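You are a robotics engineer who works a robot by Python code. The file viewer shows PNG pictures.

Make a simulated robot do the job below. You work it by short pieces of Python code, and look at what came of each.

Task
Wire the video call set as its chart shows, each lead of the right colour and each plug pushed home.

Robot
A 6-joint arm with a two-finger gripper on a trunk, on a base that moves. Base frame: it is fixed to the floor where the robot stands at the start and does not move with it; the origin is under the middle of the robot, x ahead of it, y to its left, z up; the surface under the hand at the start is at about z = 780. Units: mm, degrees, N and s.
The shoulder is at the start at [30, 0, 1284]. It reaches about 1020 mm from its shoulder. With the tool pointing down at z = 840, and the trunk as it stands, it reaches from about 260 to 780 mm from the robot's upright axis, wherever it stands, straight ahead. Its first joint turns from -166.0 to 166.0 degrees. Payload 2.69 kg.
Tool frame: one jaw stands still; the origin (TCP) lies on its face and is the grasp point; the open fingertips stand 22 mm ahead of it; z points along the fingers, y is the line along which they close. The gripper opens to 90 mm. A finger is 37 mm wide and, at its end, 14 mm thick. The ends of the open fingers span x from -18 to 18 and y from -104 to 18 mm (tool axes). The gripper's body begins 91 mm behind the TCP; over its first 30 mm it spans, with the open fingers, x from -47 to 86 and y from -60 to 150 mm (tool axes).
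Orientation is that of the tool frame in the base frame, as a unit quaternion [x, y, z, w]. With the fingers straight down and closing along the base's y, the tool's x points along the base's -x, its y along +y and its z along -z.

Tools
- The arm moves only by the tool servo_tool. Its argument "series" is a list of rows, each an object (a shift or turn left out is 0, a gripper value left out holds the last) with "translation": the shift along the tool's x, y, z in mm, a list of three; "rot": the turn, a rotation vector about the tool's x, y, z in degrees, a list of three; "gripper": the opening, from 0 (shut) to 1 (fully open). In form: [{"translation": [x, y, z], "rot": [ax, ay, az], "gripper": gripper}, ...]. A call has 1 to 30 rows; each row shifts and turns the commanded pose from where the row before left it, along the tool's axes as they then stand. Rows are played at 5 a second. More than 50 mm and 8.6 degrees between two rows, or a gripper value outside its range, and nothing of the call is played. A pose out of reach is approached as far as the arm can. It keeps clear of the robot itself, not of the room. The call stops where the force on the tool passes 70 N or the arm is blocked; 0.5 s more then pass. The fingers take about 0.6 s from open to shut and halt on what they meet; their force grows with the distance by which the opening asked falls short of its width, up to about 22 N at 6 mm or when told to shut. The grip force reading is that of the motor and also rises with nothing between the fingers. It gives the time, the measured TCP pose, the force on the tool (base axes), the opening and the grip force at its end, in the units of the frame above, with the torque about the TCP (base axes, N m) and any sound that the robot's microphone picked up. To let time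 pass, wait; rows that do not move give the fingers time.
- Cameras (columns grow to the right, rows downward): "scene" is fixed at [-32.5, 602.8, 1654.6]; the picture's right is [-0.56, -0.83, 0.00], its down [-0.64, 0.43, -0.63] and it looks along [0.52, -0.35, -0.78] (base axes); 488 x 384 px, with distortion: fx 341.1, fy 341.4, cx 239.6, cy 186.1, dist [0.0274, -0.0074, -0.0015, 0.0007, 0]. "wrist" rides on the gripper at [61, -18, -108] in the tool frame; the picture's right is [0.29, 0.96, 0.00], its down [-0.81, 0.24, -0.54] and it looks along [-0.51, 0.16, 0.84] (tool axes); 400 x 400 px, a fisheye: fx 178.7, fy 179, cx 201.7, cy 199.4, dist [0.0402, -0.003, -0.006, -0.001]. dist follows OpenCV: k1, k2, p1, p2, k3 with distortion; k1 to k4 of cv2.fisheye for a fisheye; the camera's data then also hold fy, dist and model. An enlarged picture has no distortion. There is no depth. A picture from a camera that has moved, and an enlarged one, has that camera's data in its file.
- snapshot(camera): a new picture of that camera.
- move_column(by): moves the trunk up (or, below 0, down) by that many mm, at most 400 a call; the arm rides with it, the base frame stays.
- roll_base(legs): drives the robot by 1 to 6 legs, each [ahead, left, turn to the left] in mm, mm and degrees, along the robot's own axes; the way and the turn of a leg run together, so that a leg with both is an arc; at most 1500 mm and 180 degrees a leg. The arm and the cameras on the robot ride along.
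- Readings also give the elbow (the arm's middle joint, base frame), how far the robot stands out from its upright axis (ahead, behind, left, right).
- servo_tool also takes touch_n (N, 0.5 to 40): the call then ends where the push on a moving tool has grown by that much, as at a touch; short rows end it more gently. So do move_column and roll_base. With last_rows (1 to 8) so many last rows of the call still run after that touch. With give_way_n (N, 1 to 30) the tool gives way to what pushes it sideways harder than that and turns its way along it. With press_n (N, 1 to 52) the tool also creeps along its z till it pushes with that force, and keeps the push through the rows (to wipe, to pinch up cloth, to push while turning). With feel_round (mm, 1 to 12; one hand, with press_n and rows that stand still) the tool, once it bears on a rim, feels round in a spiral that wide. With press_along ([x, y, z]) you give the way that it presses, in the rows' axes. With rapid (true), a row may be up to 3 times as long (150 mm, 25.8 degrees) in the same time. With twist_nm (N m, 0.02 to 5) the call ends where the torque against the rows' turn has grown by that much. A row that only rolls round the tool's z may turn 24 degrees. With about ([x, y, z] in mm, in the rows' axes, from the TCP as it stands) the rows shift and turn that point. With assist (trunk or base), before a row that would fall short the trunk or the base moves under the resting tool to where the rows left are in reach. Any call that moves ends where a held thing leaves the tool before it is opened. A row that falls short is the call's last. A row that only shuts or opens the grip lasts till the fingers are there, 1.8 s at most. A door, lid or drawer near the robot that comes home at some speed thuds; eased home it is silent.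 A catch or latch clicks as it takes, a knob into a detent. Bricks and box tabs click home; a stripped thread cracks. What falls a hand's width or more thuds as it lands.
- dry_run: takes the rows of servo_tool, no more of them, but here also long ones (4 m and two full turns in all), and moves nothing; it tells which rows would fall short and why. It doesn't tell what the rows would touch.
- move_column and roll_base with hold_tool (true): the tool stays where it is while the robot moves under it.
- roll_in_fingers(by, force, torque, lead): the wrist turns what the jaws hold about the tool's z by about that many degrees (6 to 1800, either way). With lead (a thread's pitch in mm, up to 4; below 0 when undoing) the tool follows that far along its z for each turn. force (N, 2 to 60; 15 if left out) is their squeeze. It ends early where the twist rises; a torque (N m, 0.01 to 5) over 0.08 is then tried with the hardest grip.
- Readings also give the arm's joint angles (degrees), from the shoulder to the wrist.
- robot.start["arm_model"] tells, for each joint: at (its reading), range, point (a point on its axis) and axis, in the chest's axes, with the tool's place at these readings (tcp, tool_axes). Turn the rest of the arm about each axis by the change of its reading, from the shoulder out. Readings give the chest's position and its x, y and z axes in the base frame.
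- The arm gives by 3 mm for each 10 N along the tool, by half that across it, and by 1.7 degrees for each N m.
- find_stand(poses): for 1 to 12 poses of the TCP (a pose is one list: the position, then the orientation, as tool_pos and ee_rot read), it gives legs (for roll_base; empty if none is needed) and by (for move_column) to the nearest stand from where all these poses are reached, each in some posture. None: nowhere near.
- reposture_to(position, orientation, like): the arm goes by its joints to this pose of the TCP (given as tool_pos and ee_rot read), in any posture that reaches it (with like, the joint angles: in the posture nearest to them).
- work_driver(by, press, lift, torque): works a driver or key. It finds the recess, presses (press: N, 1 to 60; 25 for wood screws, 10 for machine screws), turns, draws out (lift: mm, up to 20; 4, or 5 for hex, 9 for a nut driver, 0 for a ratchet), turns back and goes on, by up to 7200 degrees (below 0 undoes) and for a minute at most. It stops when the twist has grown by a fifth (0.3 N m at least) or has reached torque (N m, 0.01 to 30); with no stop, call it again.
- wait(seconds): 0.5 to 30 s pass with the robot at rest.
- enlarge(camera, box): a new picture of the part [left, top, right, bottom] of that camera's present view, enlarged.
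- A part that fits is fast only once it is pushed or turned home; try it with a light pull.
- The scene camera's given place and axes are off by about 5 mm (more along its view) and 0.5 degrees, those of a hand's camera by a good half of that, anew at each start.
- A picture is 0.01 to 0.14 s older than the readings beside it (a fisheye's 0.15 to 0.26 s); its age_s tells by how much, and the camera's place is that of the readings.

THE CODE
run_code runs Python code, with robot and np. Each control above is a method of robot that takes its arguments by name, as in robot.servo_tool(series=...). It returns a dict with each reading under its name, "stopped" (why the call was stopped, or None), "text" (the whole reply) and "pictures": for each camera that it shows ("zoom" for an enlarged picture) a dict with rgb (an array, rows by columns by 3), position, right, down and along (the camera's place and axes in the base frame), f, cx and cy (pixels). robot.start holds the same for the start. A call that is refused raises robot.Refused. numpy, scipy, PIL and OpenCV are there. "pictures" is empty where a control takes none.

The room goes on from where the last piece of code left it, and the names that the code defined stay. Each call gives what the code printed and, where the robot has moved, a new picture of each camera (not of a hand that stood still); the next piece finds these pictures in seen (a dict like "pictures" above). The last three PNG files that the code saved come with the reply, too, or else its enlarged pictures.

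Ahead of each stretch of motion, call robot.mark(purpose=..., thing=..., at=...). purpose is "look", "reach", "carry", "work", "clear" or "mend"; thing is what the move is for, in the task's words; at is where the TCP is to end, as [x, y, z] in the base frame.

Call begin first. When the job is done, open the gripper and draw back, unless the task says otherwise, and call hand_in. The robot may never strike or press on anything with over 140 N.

Request:
begin()

```text
The code runs in /workdir/runs/start0.
clock: 0.0
tool_pos: [447.8, -190.8, 1115.3]
ee_rot: [0.0, 1.0, 0.0, -0.001]
wrist_force: [-0.7, -0.1, -0.3]
wrist_torque: [-0.01, 0.01, 0.01]
width: 90.1
finger_force: 0.0
joint angles: [24.6, 24.7, 0.0, 119.5, 0.0, 35.7, -24.7]
elbow: [215.8, -85.1, 1633.8]
trunk travel left (down, up): [-352.0, 188.0]
robot x, y, heading: [-2.2, 0.2, 0.0]
stands out: [510.0, 270.0, 270.0, 299.0]
chest position: [2.7, -1.0, 1283.4]
chest axes: [[1.0, 0.0, -0.0025], [0.0, 1.0, 0.001], [0.0025, -0.001, 1.0]]
at 0 s; pictures: scene, wrist
```

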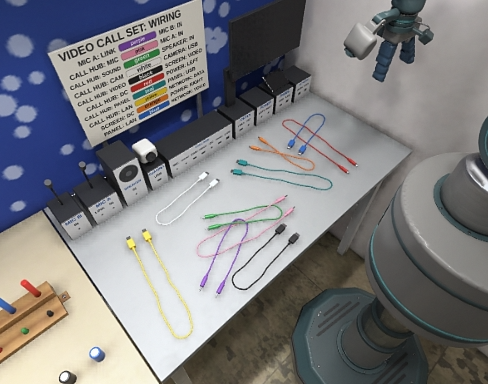

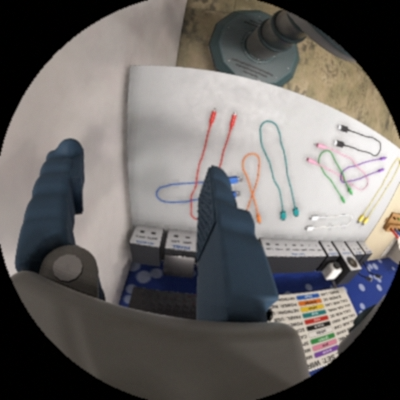

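```python
from PIL import Image
import cv2, json
print(robot.start.keys())
print(robot.start['arm_model'])
def save(p,name,scale=1):
    im=Image.fromarray(np.asarray(p['rgb']).astype(np.uint8))
    if scale!=1: im=im.resize((int(im.width*scale),int(im.height*scale)),Image.LANCZOS)
    im.save(name)
r=robot.enlarge(camera='scene',box=[45,0,215,150])
z=r['pictures']['zoom']; print({k:v for k,v in z.items() if k!='rgb'}, z['rgb'].shape)
save(z,'chart.png')
r=robot.enlarge(camera='scene',box=[40,125,180,245]); save(r['pictures']['zoom'],'d1.png')
r=robot.enlarge(camera='scene',box=[160,55,320,185]); save(r['pictures']['zoom'],'d2.png')
```

```text
dict_keys(['stopped', 'text', 'clock', 'tool_pos', 'ee_rot', 'wrist_force', 'wrist_torque', 'width', 'finger_force', 'joint angles', 'elbow', 'trunk travel left (down, up)', 'robot x, y, heading', 'stands out', 'chest position', 'chest axes', 'pictures', 'arm_model'])
{'at': [24.63, 24.74, 0.0, 119.46, 0.05, 35.71, -24.67], 'range': [[-164.0, 164.0], [-84.0, 118.0], [0.0, 0.0], [2.0, 147.0], [-164.0, 164.0], [-115.0, 115.0], [-172.0, 172.0]], 'point': [[27.2, 1.1, -172.4], [26.7, 1.3, 0.7], [72.8, -19.8, 111.4], [212.8, -84.1, 353.1], [305.8, -126.7, 279.3], [441.7, -189.0, 73.3], [442.0, -189.1, 3.3]], 'axis': [[0.0025, -0.001, -1.0], [0.4168, 0.909, 0.0002], [0.0, 0.0, 0.0], [0.4168, 0.909, 0.0002], [0.5337, -0.2446, -0.8095], [0.4174, 0.9087, 0.0007], [0.0041, -0.0012, -1.0]], 'slides': [False, False, False, False, False, False, False], 'tcp': [442.7, -189.3, -164.7], 'tool_axes': [[-1.0, 0.0, -0.0041], [0.0, 1.0, -0.0012], [0.0041, -0.0012, -1.0]]}
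{'position': array([ -32.5,  602.8, 1654.6]), 'right': array([-0.557 , -0.8305,  0.    ]), 'down': array([-0.6446,  0.4323, -0.6305]), 'along': array([ 0.5236, -0.3512, -0.7762]), 'f': 885.1, 'cx': 526.3, 'cy': 477.5, 'age_s': 0.028} (385, 488, 3)
at 0 s; pictures: chart.png, d1.png, d2.png
```

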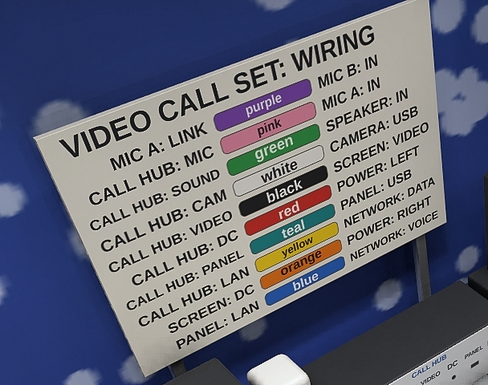

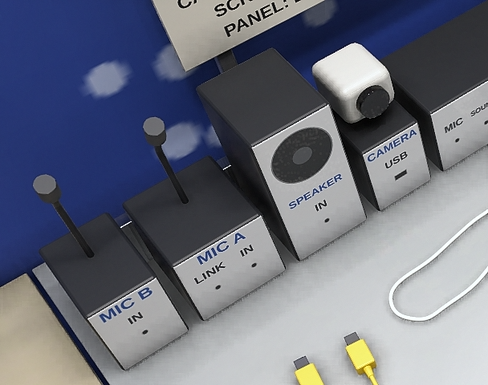

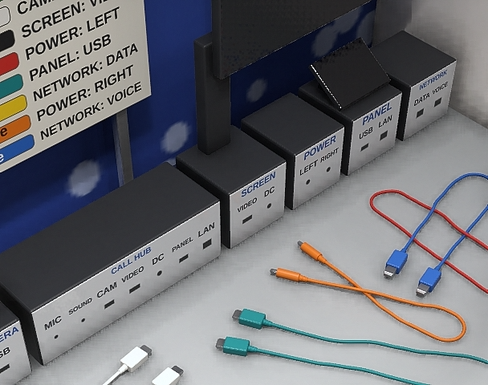

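```python
Z={}
def zoom(cam,box,name,scale=2):
    r=robot.enlarge(camera=cam,box=box); z=r['pictures']['zoom']; Z[name]=z
    save(z,name+'.png',scale); return z
zoom('scene',[110,160,230,260],'a')
zoom('scene',[185,185,315,300],'b')
zoom('scene',[220,100,365,210],'c')
for k in Z: print({a:b for a,b in Z[k].items() if a!='rgb'},Z[k]['rgb'].shape)
print({a:b for a,b in robot.start['pictures']['scene'].items() if a!='rgb'})
print({a:b for a,b in robot.start['pictures']['wrist'].items() if a!='rgb'})
```

```text
{'position': array([ -32.5,  602.8, 1654.6]), 'right': array([-0.557 , -0.8305,  0.    ]), 'down': array([-0.6446,  0.4323, -0.6305]), 'along': array([ 0.5236, -0.3512, -0.7762]), 'f': 1315.9, 'cx': 511.6, 'cy': 100.6, 'age_s': 0.028} (385, 488, 3)
{'position': array([ -32.5,  602.8, 1654.6]), 'right': array([-0.557 , -0.8305,  0.    ]), 'down': array([-0.6446,  0.4323, -0.6305]), 'along': array([ 0.5236, -0.3512, -0.7762]), 'f': 1145.8, 'cx': 209.1, 'cy': 3.5, 'age_s': 0.028} (385, 488, 3)
{'position': array([ -32.5,  602.8, 1654.6]), 'right': array([-0.557 , -0.8305,  0.    ]), 'down': array([-0.6446,  0.4323, -0.6305]), 'along': array([ 0.5236, -0.3512, -0.7762]), 'f': 1152.0, 'cx': 66.2, 'cy': 297.1, 'age_s': 0.028} (385, 488, 3)
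{'position': array([ -32.5,  602.8, 1654.6]), 'right': array([-0.557 , -0.8305,  0.    ]), 'down': array([-0.6446,  0.4323, -0.6305]), 'along': array([ 0.5236, -0.3512, -0.7762]), 'f': 341.1, 'cx': 239.6, 'cy': 186.1, 'fy': 341.4, 'dist': array([ 0.0274, -0.0074, -0.0015,  0.0007,  0.    ]), 'model': 'radial', 'age_s': 0.028}
{'position': array([ 387.7, -210.8, 1221.8]), 'right': array([-0.2885,  0.9575,  0.0021]), 'down': array([0.8091, 0.2426, 0.5352]), 'along': array([ 0.5119,  0.1562, -0.8447]), 'f': 178.7, 'cx': 201.7, 'cy': 199.4, 'fy': 179.0, 'dist': array([ 0.0402, -0.003 , -0.006 , -0.001 ]), 'model': 'fisheye', 'age_s': 0.19}
at 0 s; pictures: a.png, b.png, c.png
```

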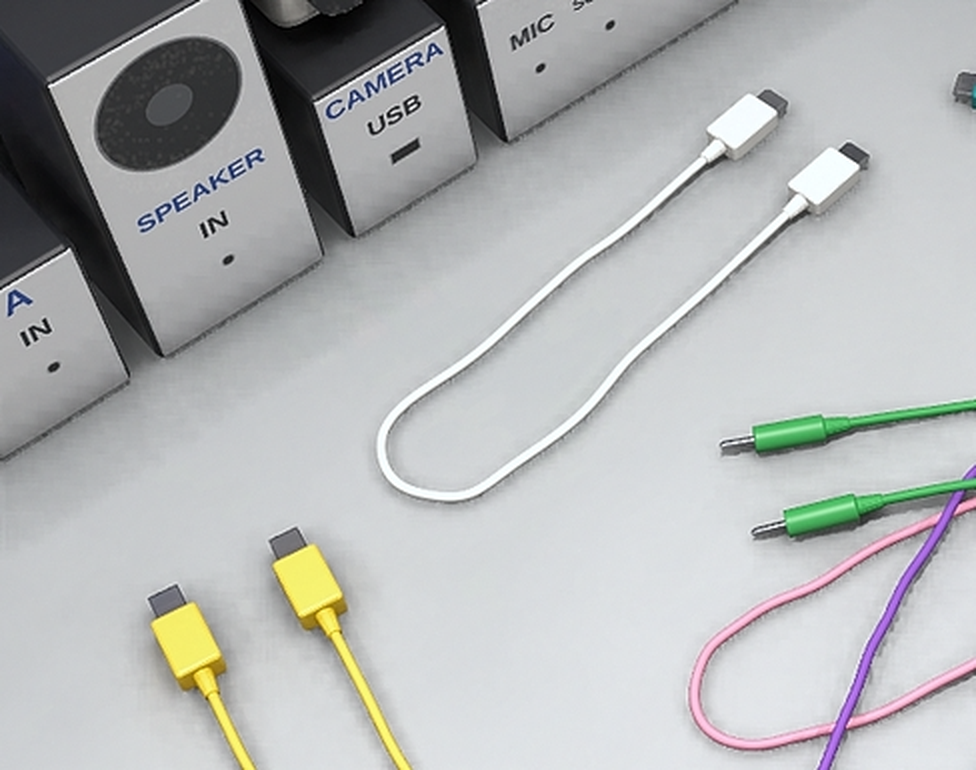

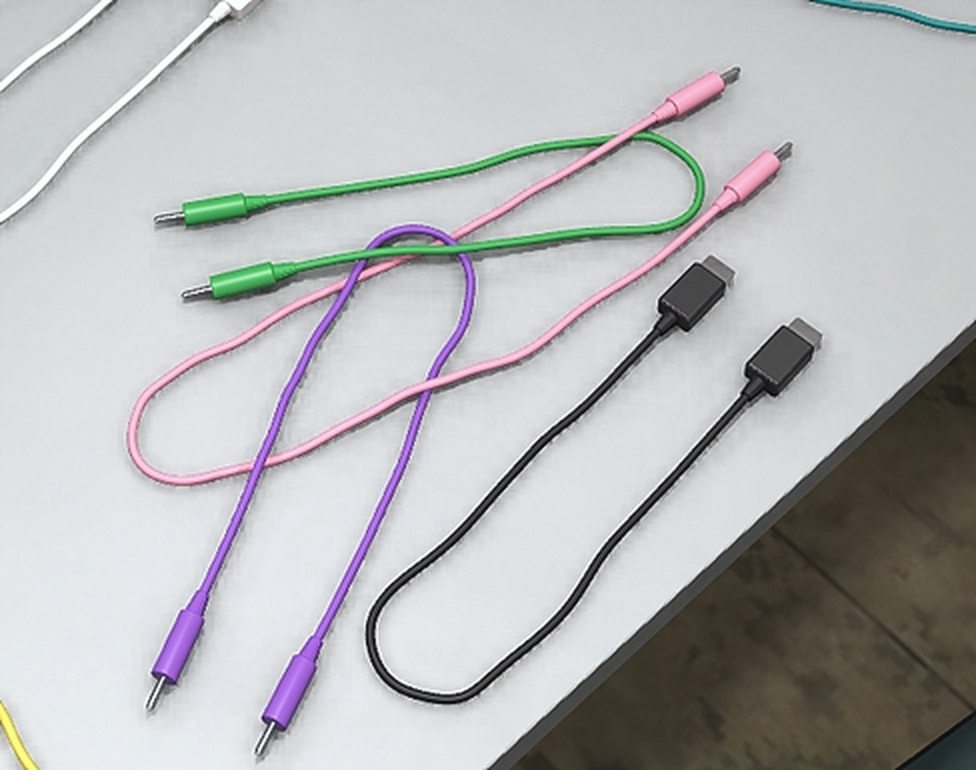

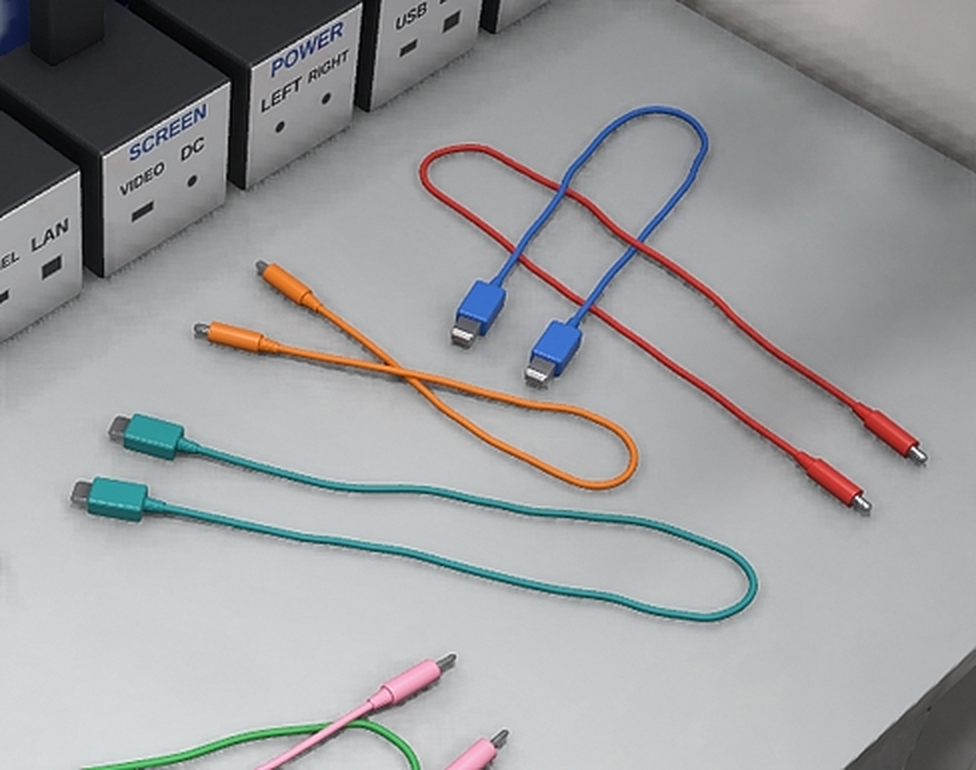

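```python
from scipy.spatial.transform import Rotation as Rot
def camR(c):
    R=np.array([c['right'],c['down'],c['along']],float)
    u,s,vt=np.linalg.svd(R); return u@vt
def proj(c,P):
    P=np.asarray(P,float); sh=P.shape[:-1]; P=P.reshape(-1,3)
    q=(P-np.asarray(c['position']))@camR(c).T
    m=c.get('model')
    f=c['f']; fy=c.get('fy',f)
    if m=='fisheye':
        r=np.hypot(q[:,0],q[:,1]); th=np.arctan2(r,q[:,2]); k=c['dist']
        td=th*(1+k[0]*th**2+k[1]*th**4+k[2]*th**6+k[3]*th**8)
        x=q[:,0]/np.maximum(r,1e-9)*td; y=q[:,1]/np.maximum(r,1e-9)*td
    else:
        x=q[:,0]/q[:,2]; y=q[:,1]/q[:,2]
        if m=='radial':
            k1,k2,p1,p2,k3=c['dist']; r2=x*x+y*y; rad=1+k1*r2+k2*r2*r2+k3*r2**3
            x,y=x*rad+2*p1*x*y+p2*(r2+2*x*x), y*rad+p1*(r2+2*y*y)+2*p2*x*y
    return np.stack([f*x+c['cx'],fy*y+c['cy']],-1).reshape(sh+(2,))
def ray(c,uv):
    f=c['f']; fy=c.get('fy',f); m=c.get('model')
    x=(uv[0]-c['cx'])/f; y=(uv[1]-c['cy'])/fy
    if m=='fisheye':
        td=np.hypot(x,y); th=td; k=c['dist']
        for i in range(30): th=td/(1+k[0]*th**2+k[1]*th**4+k[2]*th**6+k[3]*th**8)
        d=np.array([x/td*np.sin(th),y/td*np.sin(th),np.cos(th)])
    else:
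        if m=='radial':
            K=np.array([[f,0,c['cx']],[0,fy,c['cy']],[0,0,1]])
            x,y=cv2.undistortPoints(np.array([[uv]],float),K,np.array(c['dist'],float))[0,0]
        d=np.array([x,y,1.])
    d=camR(c).T@d; return d/np.linalg.norm(d)
def hit(c,uv,ax,val):
    d=ray(c,uv); p=np.asarray(c['position'],float); return p+d*(val-p[ax])/d[ax]
def tiles(cam='scene',x0=30,x1=430,y0=50,y1=384,w=81,h=64):
    T=[]
    for y in range(y0,y1,h-8):
        for x in range(x0,x1,w-8):
            yy=min(y,384-h); xx=min(x,488-w)
            T.append(robot.enlarge(camera=cam,box=[xx,yy,xx+w,yy+h])['pictures']['zoom'])
    return T
def mosaic(T,P):
    out=np.zeros(P.shape[:2]+(3,),np.uint8); best=np.full(P.shape[:2],-1.)
    for t in T:
        uv=proj(t,P).astype(np.float32); H,W=t['rgb'].shape[:2]
        m=np.minimum(np.minimum(uv[...,0],W-1-uv[...,0]),np.minimum(uv[...,1],H-1-uv[...,1]))
        s=m>np.maximum(best,0)
        if s.any():
            im=cv2.remap(np.ascontiguousarray(t['rgb']).astype(np.uint8),uv[...,0],uv[...,1],cv2.INTER_CUBIC)
            out[s]=im[s]; best[s]=m[s]
    return out
def topview(T,xr,yr,z,s,name,grid=50):
    xs=np.arange(xr[1],xr[0],-1/s); ys=np.arange(yr[1],yr[0],-1/s)
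    X,Y=np.meshgrid(xs,ys,indexing='ij'); P=np.stack([X,Y,np.full_like(X,z)],-1)
    im=mosaic(T,P)
    if grid:
        ov=im.copy()
        for x in np.arange(np.ceil(xr[0]/grid)*grid,xr[1],grid):
            r=int(round((xr[1]-x)*s)); cv2.line(ov,(0,r),(ov.shape[1],r),(255,0,0),1); cv2.putText(im,str(int(x)),(2,r-2),0,0.4,(255,255,0),1);cv2.putText(ov,str(int(x)),(2,r-2),0,0.4,(255,255,0),1)
        for y in np.arange(np.ceil(yr[0]/grid)*grid,yr[1],grid):
            c=int(round((yr[1]-y)*s)); cv2.line(ov,(c,0),(c,ov.shape[0]),(255,0,0),1); cv2.putText(im,str(int(y)),(c+2,12),0,0.4,(255,255,0),1);cv2.putText(ov,str(int(y)),(c+2,12),0,0.4,(255,255,0),1)
        im=cv2.addWeighted(im,0.75,ov,0.25,0)
    if name: Image.fromarray(im).save(name)
    return im
import time
t=time.time(); T0=tiles(); print(len(T0),time.time()-t)
topview(T0,(200,850),(-520,620),780,1.3,'top.png');
```

```text
36 18.9013409614563
at 0 s; pictures: top.png
```

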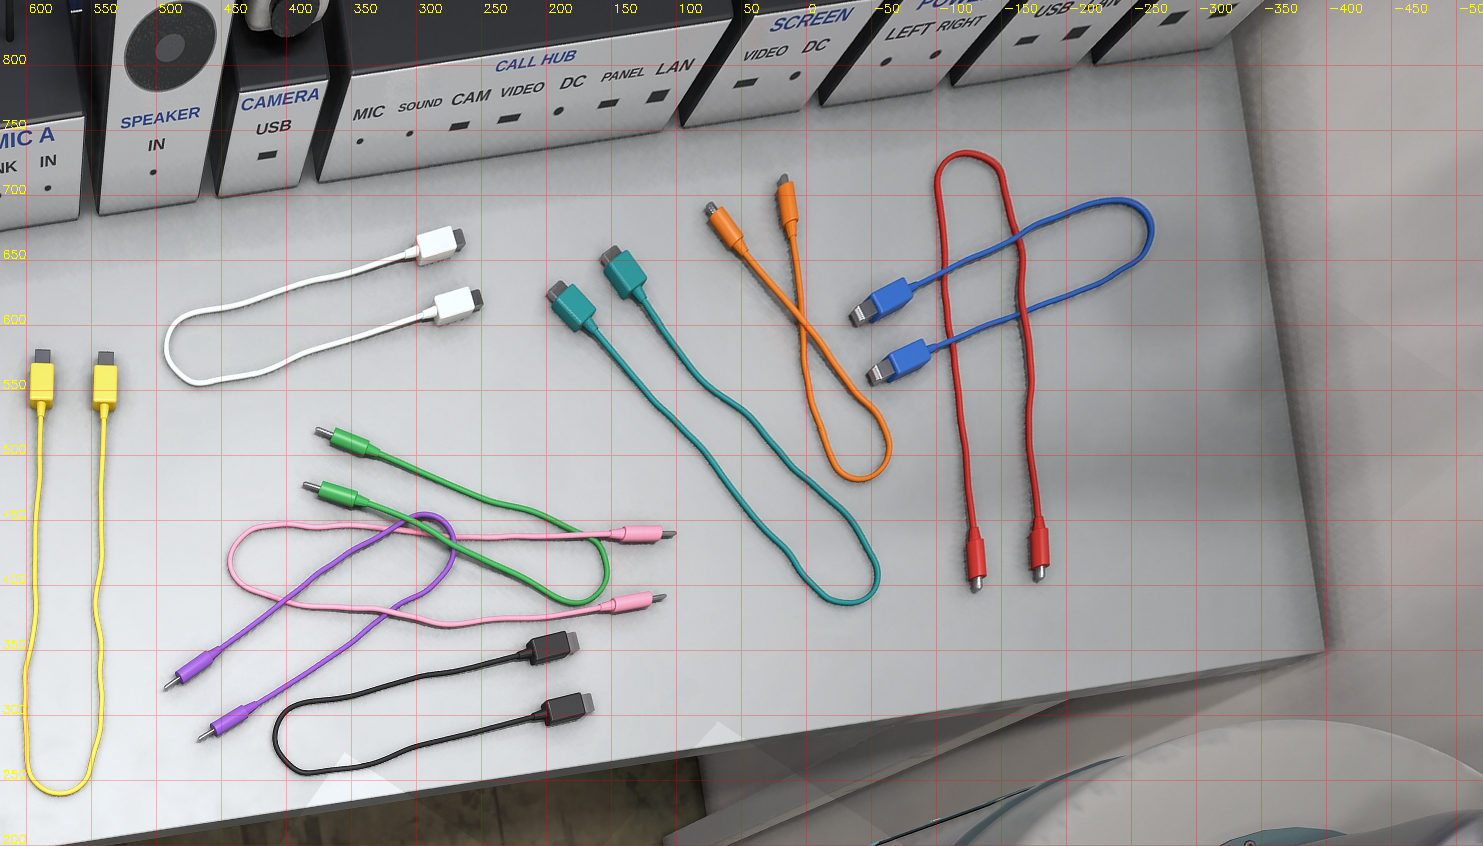

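```python
TH=np.radians(8.75)
def setTH(a):
    global TH,RT
    TH=a; RT=np.array([[np.cos(a),-np.sin(a),0],[np.sin(a),np.cos(a),0],[0,0,1]])
setTH(TH)
def B(p): return np.asarray(p,float)@RT.T   # table -> base
def Tb(p): return np.asarray(p,float)@RT    # base -> table
def drawgrid(im,rr,cr,s,grid,al=0.25):
    ov=im.copy()
    for x in np.arange(np.ceil(rr[0]/grid)*grid,rr[1],grid):
        r=int(round((rr[1]-x)*s)); cv2.line(ov,(0,r),(ov.shape[1],r),(255,0,0),1)
    for y in np.arange(np.ceil(cr[0]/grid)*grid,cr[1],grid):
        c=int(round((cr[1]-y)*s)); cv2.line(ov,(c,0),(c,ov.shape[0]),(255,0,0),1)
    im=cv2.addWeighted(im,1-al,ov,al,0)
    for x in np.arange(np.ceil(rr[0]/grid)*grid,rr[1],grid):
        r=int(round((rr[1]-x)*s)); cv2.putText(im,str(int(x)),(2,r-2),0,0.4,(0,0,255),1)
    for y in np.arange(np.ceil(cr[0]/grid)*grid,cr[1],grid):
        c=int(round((cr[1]-y)*s)); cv2.putText(im,str(int(y)),(c+2,12),0,0.4,(0,0,255),1)
    return im
def top(T,ur,vr,z,s,name=None,grid=50):
    U,V=np.meshgrid(np.arange(ur[1],ur[0],-1/s),np.arange(vr[1],vr[0],-1/s),indexing='ij')
    im=mosaic(T,B(np.stack([U,V,np.full_like(U,z)],-1)))
    if grid: im=drawgrid(im,ur,vr,s,grid)
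    if name: Image.fromarray(im).save(name)
    return im
def front(T,u,vr,zr,s,name=None,grid=20):
    Zz,V=np.meshgrid(np.arange(zr[1],zr[0],-1/s),np.arange(vr[1],vr[0],-1/s),indexing='ij')
    im=mosaic(T,B(np.stack([np.full_like(V,u),V,Zz],-1)))
    if grid: im=drawgrid(im,zr,vr,s,grid)
    if name: Image.fromarray(im).save(name)
    return im
top(T0,(230,900),(-520,720),780,1.25,'top.png')
a=front(T0,760,(120,650),(770,900),3); b=front(T0,760,(-460,70+0),(770,900),3); c=front(T0,760,(-200,330),(770,900),3)
Image.fromarray(np.vstack([a,c,b])).save('front.png')
save(seen['wrist'] if 'seen' in globals() and seen else robot.start['pictures']['wrist'],'w.png',2.5)
```

```text
at 0 s; pictures: top.png, front.png, w.png
```

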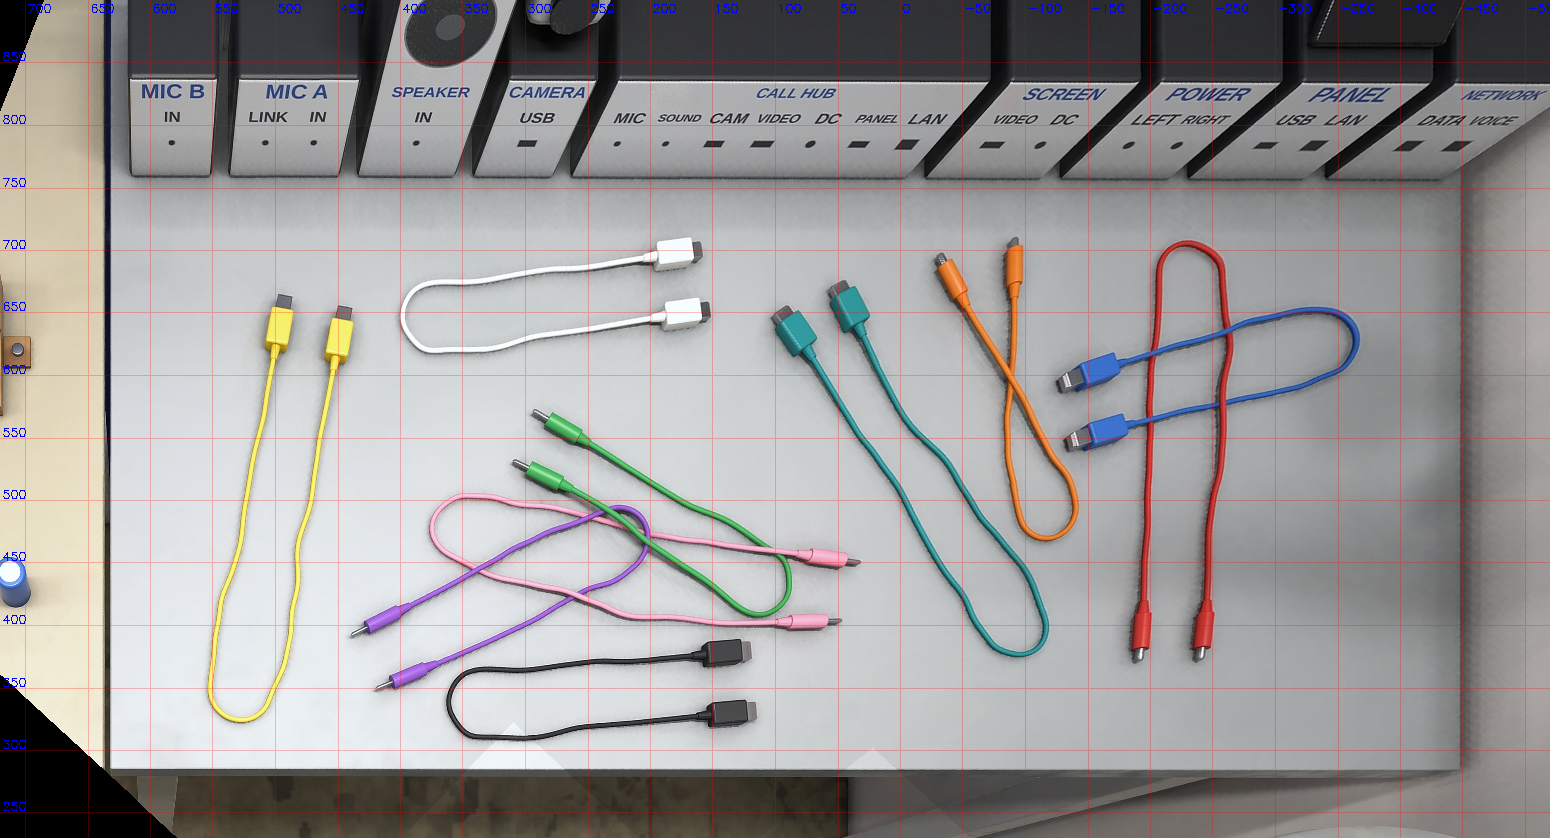

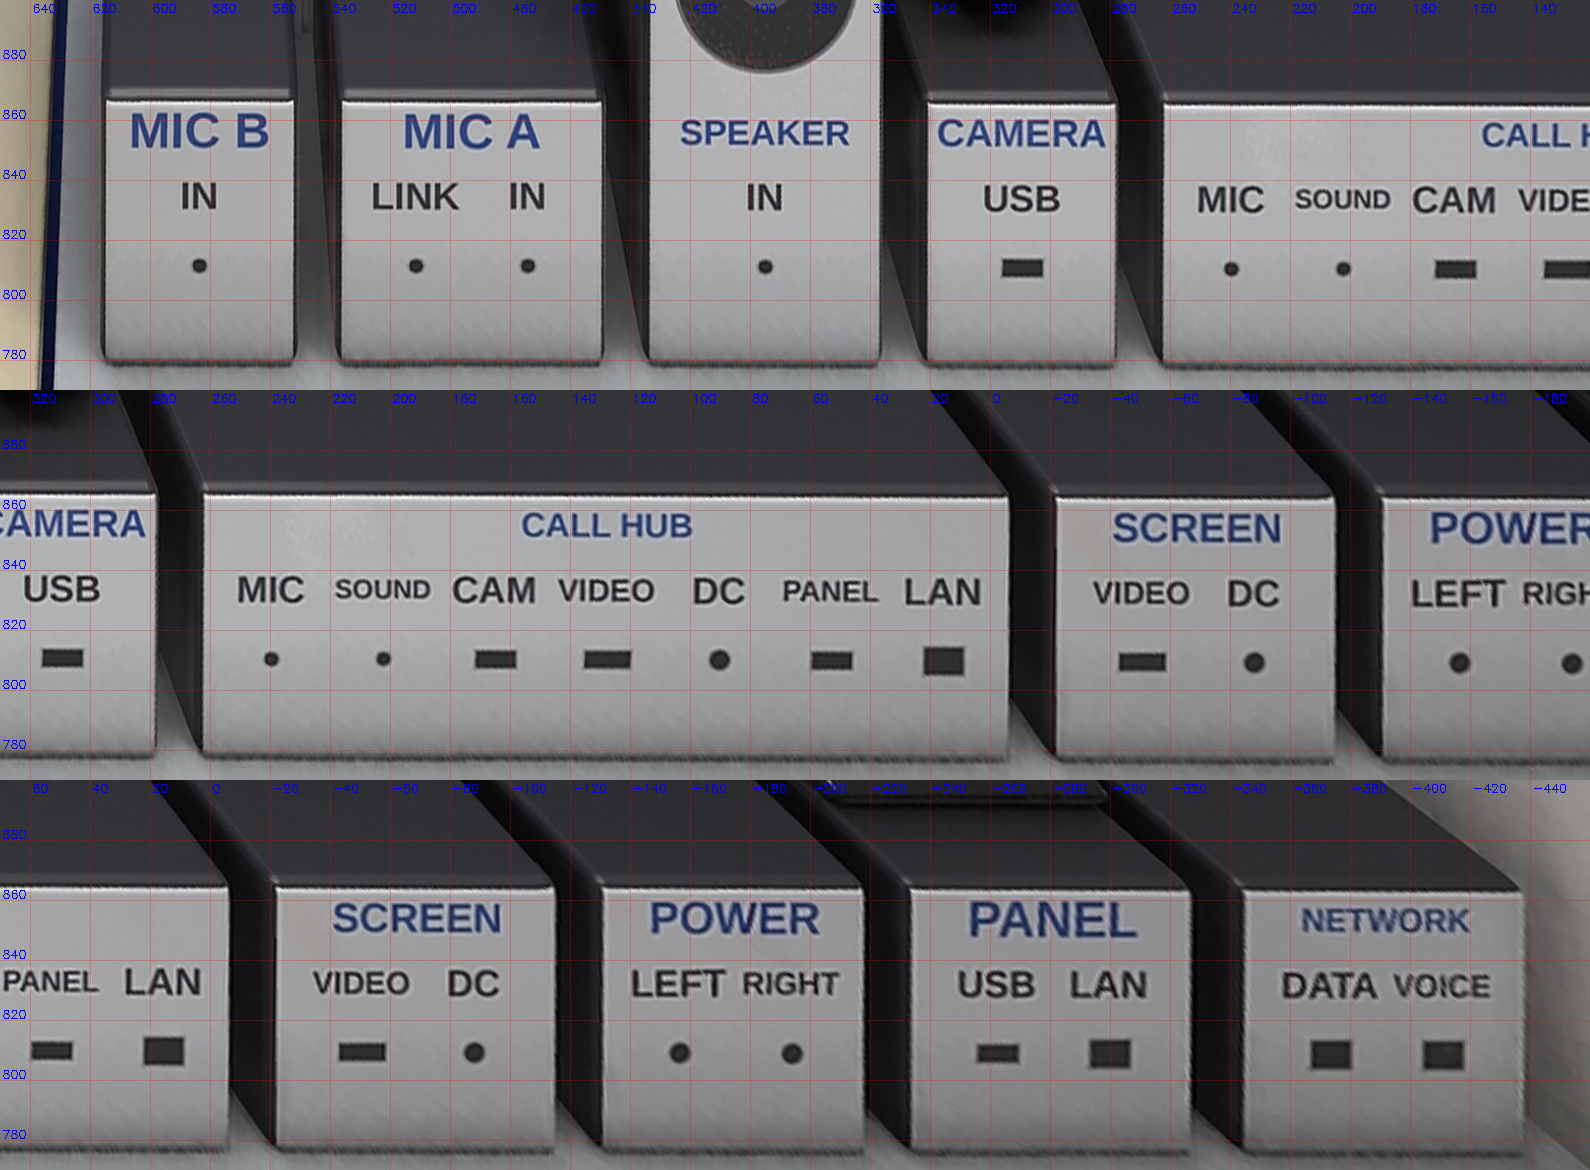

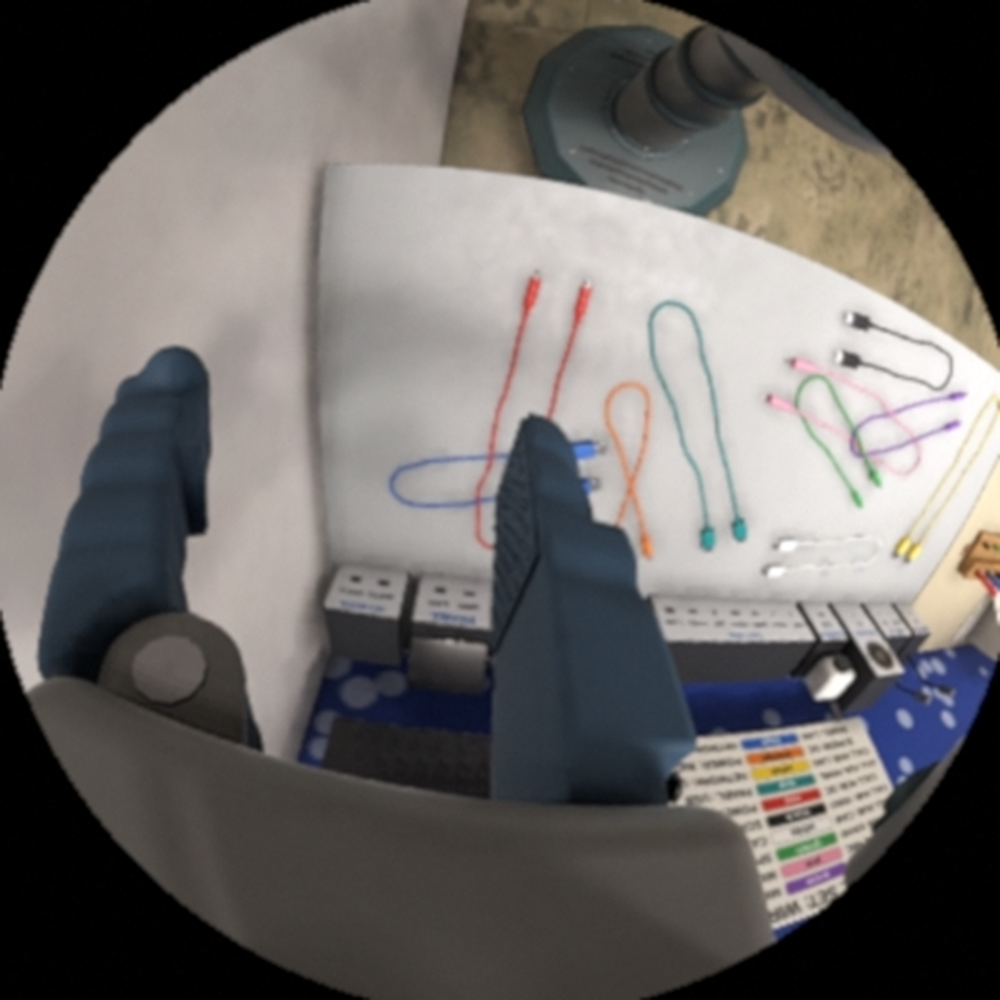

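```python
z=zoom('scene',[325,0,450,98],'g',2.5)
def Rq(q): return Rot.from_quat(q).as_matrix()
p0=np.array(robot.start['tool_pos']); R0=Rq(robot.start['ee_rot'])
im=np.array(Image.open('g.png'))
for n,pt in {'tcp':[0,0,0],'tip':[0,7,22],'mv':[0,-97,22],'cam':[61,-18,-108],'b1':[-47,-60,-91],'b2':[86,-60,-91],'b3':[86,150,-91],'b4':[-47,150,-91]}.items():
    uv=proj(z,p0+R0@np.array(pt,float))*2.5; cv2.circle(im,(int(uv[0]),int(uv[1])),4,(255,0,0),-1); cv2.putText(im,n,(int(uv[0])+5,int(uv[1])),0,0.6,(255,0,0),2)
Image.fromarray(im).save('g.png')
zoom('scene',[200,0,330,120],'h',2.5)
z=zoom('wrist',[0,120,290,340],'wz',2.5)
```

```text
at 0 s; pictures: g.png, h.png, wz.png
```

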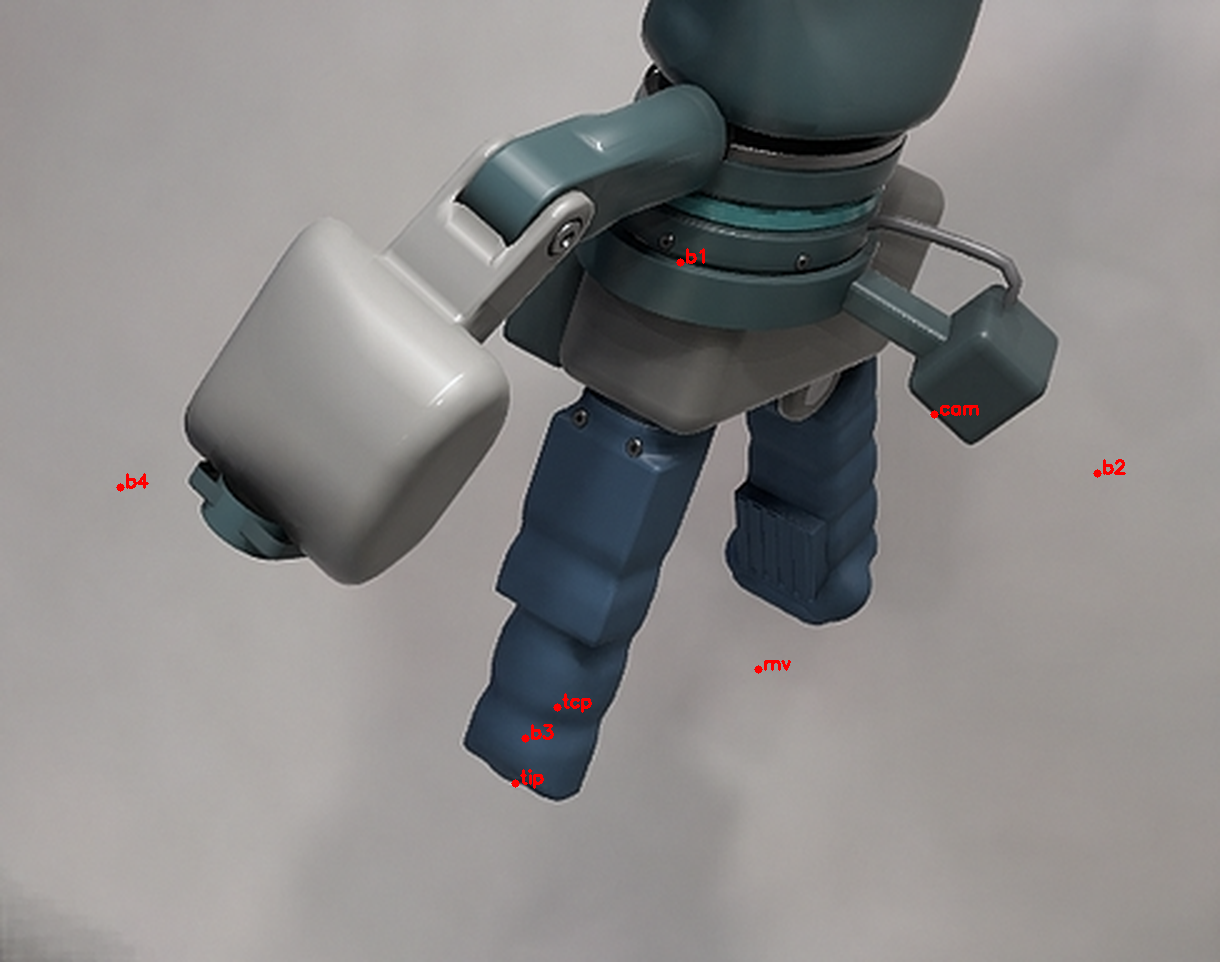

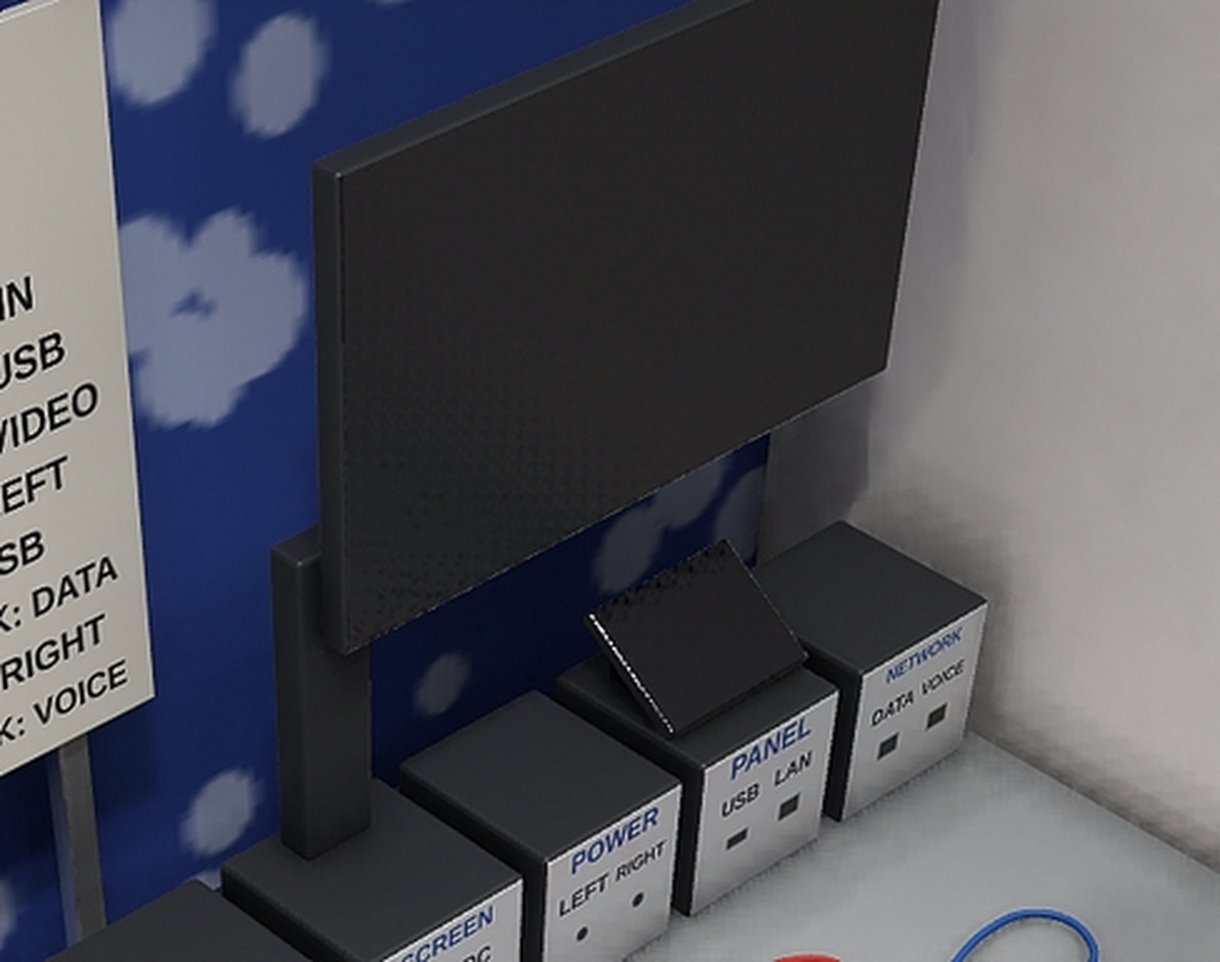

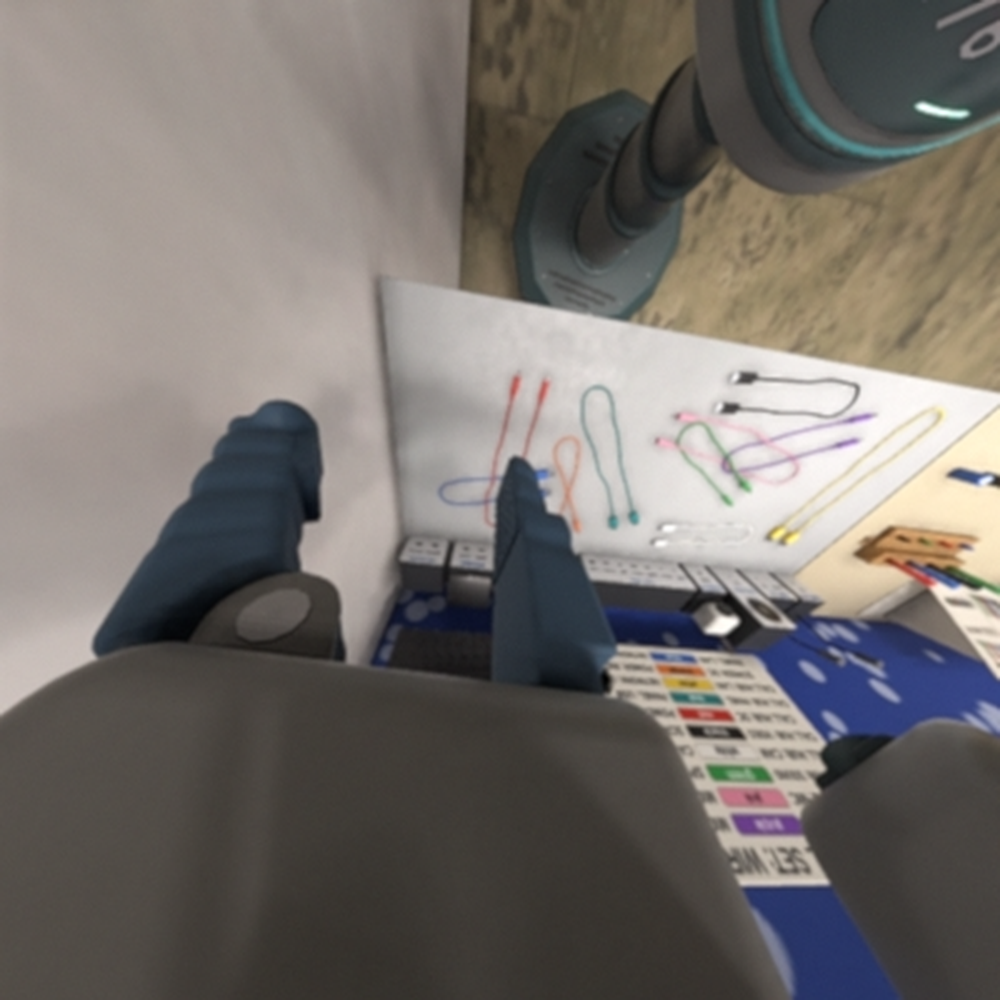

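```python
w0=robot.start['pictures']['wrist']
for uv in [(466,5),(452,90),(441,160)]:
    print('floor/wall',Tb(hit(w0,np.array(uv)/2.5-0.3,2,0)))
for uv in [(328,168),(320,300),(322,450),(328,560)]:
    print('table edge',Tb(hit(w0,np.array(uv)/2.5-0.3,2,780)))
wz=Z['wz']; print({a:b for a,b in wz.items() if a!='rgb'})
for uv in [(470,5),(464,150),(459,285)]:
    print('floor/wall',Tb(hit(wz,np.array(uv)/2.5-0.3,2,0)))
ims=[]
for (u,v) in [(635,472),(672,175),(655,65),(685,-65),(575,-155),(395,-215),(352,138),(428,65),(380,410),(540,280)]:
    ims.append(top(T0,(u-55,u+55),(v-55,v+55),788,3.4,grid=0)[:370,:370])
Image.fromarray(np.vstack([np.hstack(ims[:5]),np.hstack(ims[5:])])).save('plugs.png')
z=zoom('wrist',[180,150,260,230],'wz2',2.5)
z=zoom('scene',[290,170,488,384],'robot',2)
```

```text
floor/wall [-309.34127053 -455.77951995    0.        ]
floor/wall [ -44.26640564 -452.20553803    0.        ]
floor/wall [ 150.01494423 -454.06496874    0.        ]
table edge [ 288.85884235 -442.13092051  780.        ]
table edge [ 420.84585743 -443.10968687  780.        ]
table edge [ 590.9507541  -445.21314191  780.        ]
table edge [ 757.78282584 -451.53749528  780.        ]
{'position': array([ 387.7, -210.8, 1221.8]), 'right': array([-0.2885,  0.9575,  0.0021]), 'down': array([0.8091, 0.2426, 0.5352]), 'along': array([ 0.5119,  0.1562, -0.8447]), 'f': 93.2, 'cx': 199.8, 'cy': 199.8, 'age_s': 0.19}
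floor/wall [-4.07138611e+02 -4.52298420e+02  2.27373675e-13]
floor/wall [-171.93104835 -454.73478351    0.        ]
floor/wall [ 151.86213617 -455.82050612    0.        ]
at 0 s; pictures: plugs.png, wz2.png, robot.png
```

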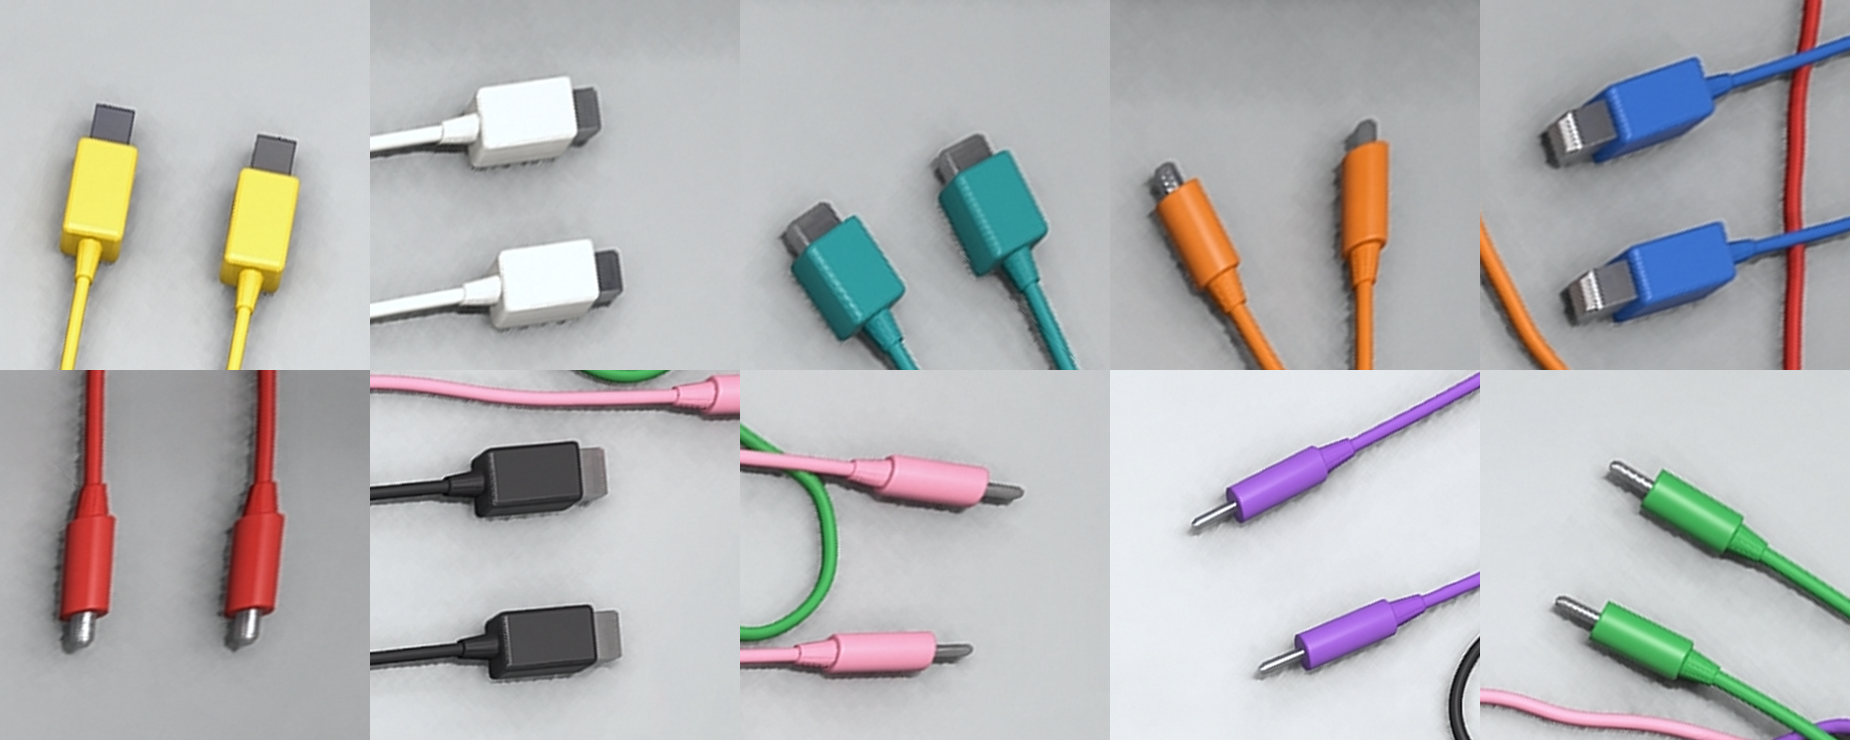

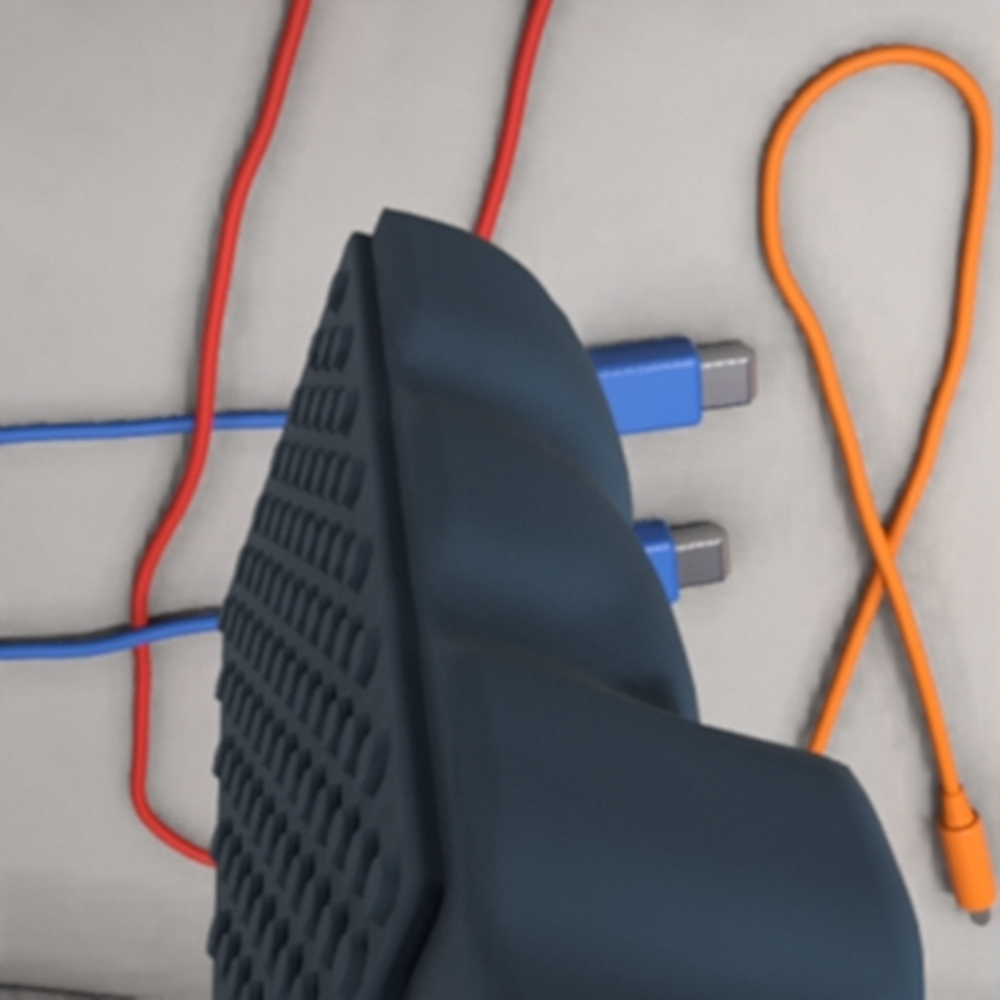

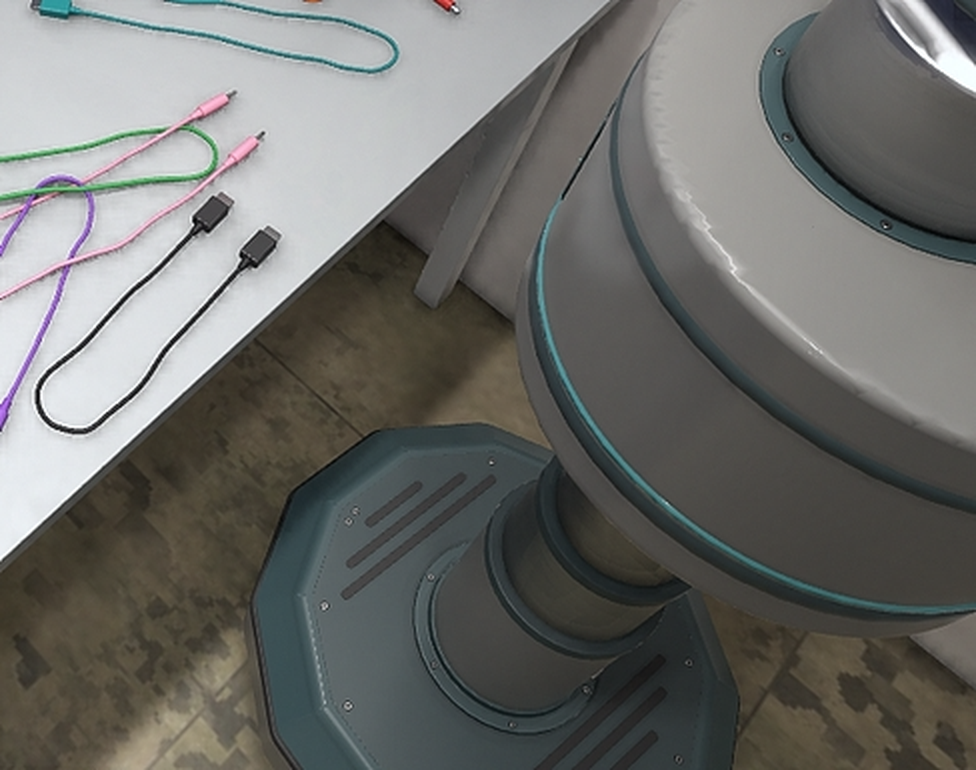

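```python
def px(z,uv,sc): return (np.array(uv,float)+0.5)/sc-0.5
zr=Z['robot']
for uv in [(516,320),(530,250),(560,440),(640,65),(615,110),(700,575),(850,632),(975,625),(432,600),(478,528),(545,480),(790,80),(760,90)]:
    d=ray(zr,px(zr,uv,2)); p=zr['position']; c=np.array([-2.2,0.2])
    t=np.dot(c-p[:2],d[:2])/np.dot(d[:2],d[:2]); q=p+t*d
    print(uv,'closest r',round(np.linalg.norm(q[:2]-c)),'z',round(q[2]))
def tri(obs):
    A=np.zeros((3,3)); b=np.zeros(3)
    for c,uv in obs:
        d=ray(c,uv); M=np.eye(3)-np.outer(d,d); A+=M; b+=M@np.asarray(c['position'],float)
    P=np.linalg.solve(A,b); return P,[np.round(proj(c,P)-np.array(uv),1) for c,uv in obs]
z1=zoom('scene',[85,125,185,204],'s1',2.5)
z2=zoom('wrist',[312,236,378,302],'w1',2.5)
z3=zoom('wrist',[120,218,210,308],'w2',2.5)
```

```text
(516, 320) closest r 158 z 761
(530, 250) closest r 175 z 859
(560, 440) closest r 79 z 618
(640, 65) closest r 173 z 1077
(615, 110) closest r 172 z 1033
(700, 575) closest r 63 z 613
(850, 632) closest r 143 z 748
(975, 625) closest r 169 z 870
(432, 600) closest r 80 z 142
(478, 528) closest r 88 z 376
(545, 480) closest r 68 z 542
(790, 80) closest r 102 z 1105
(760, 90) closest r 111 z 1089
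at 0 s; pictures: s1.png, w1.png, w2.png
```

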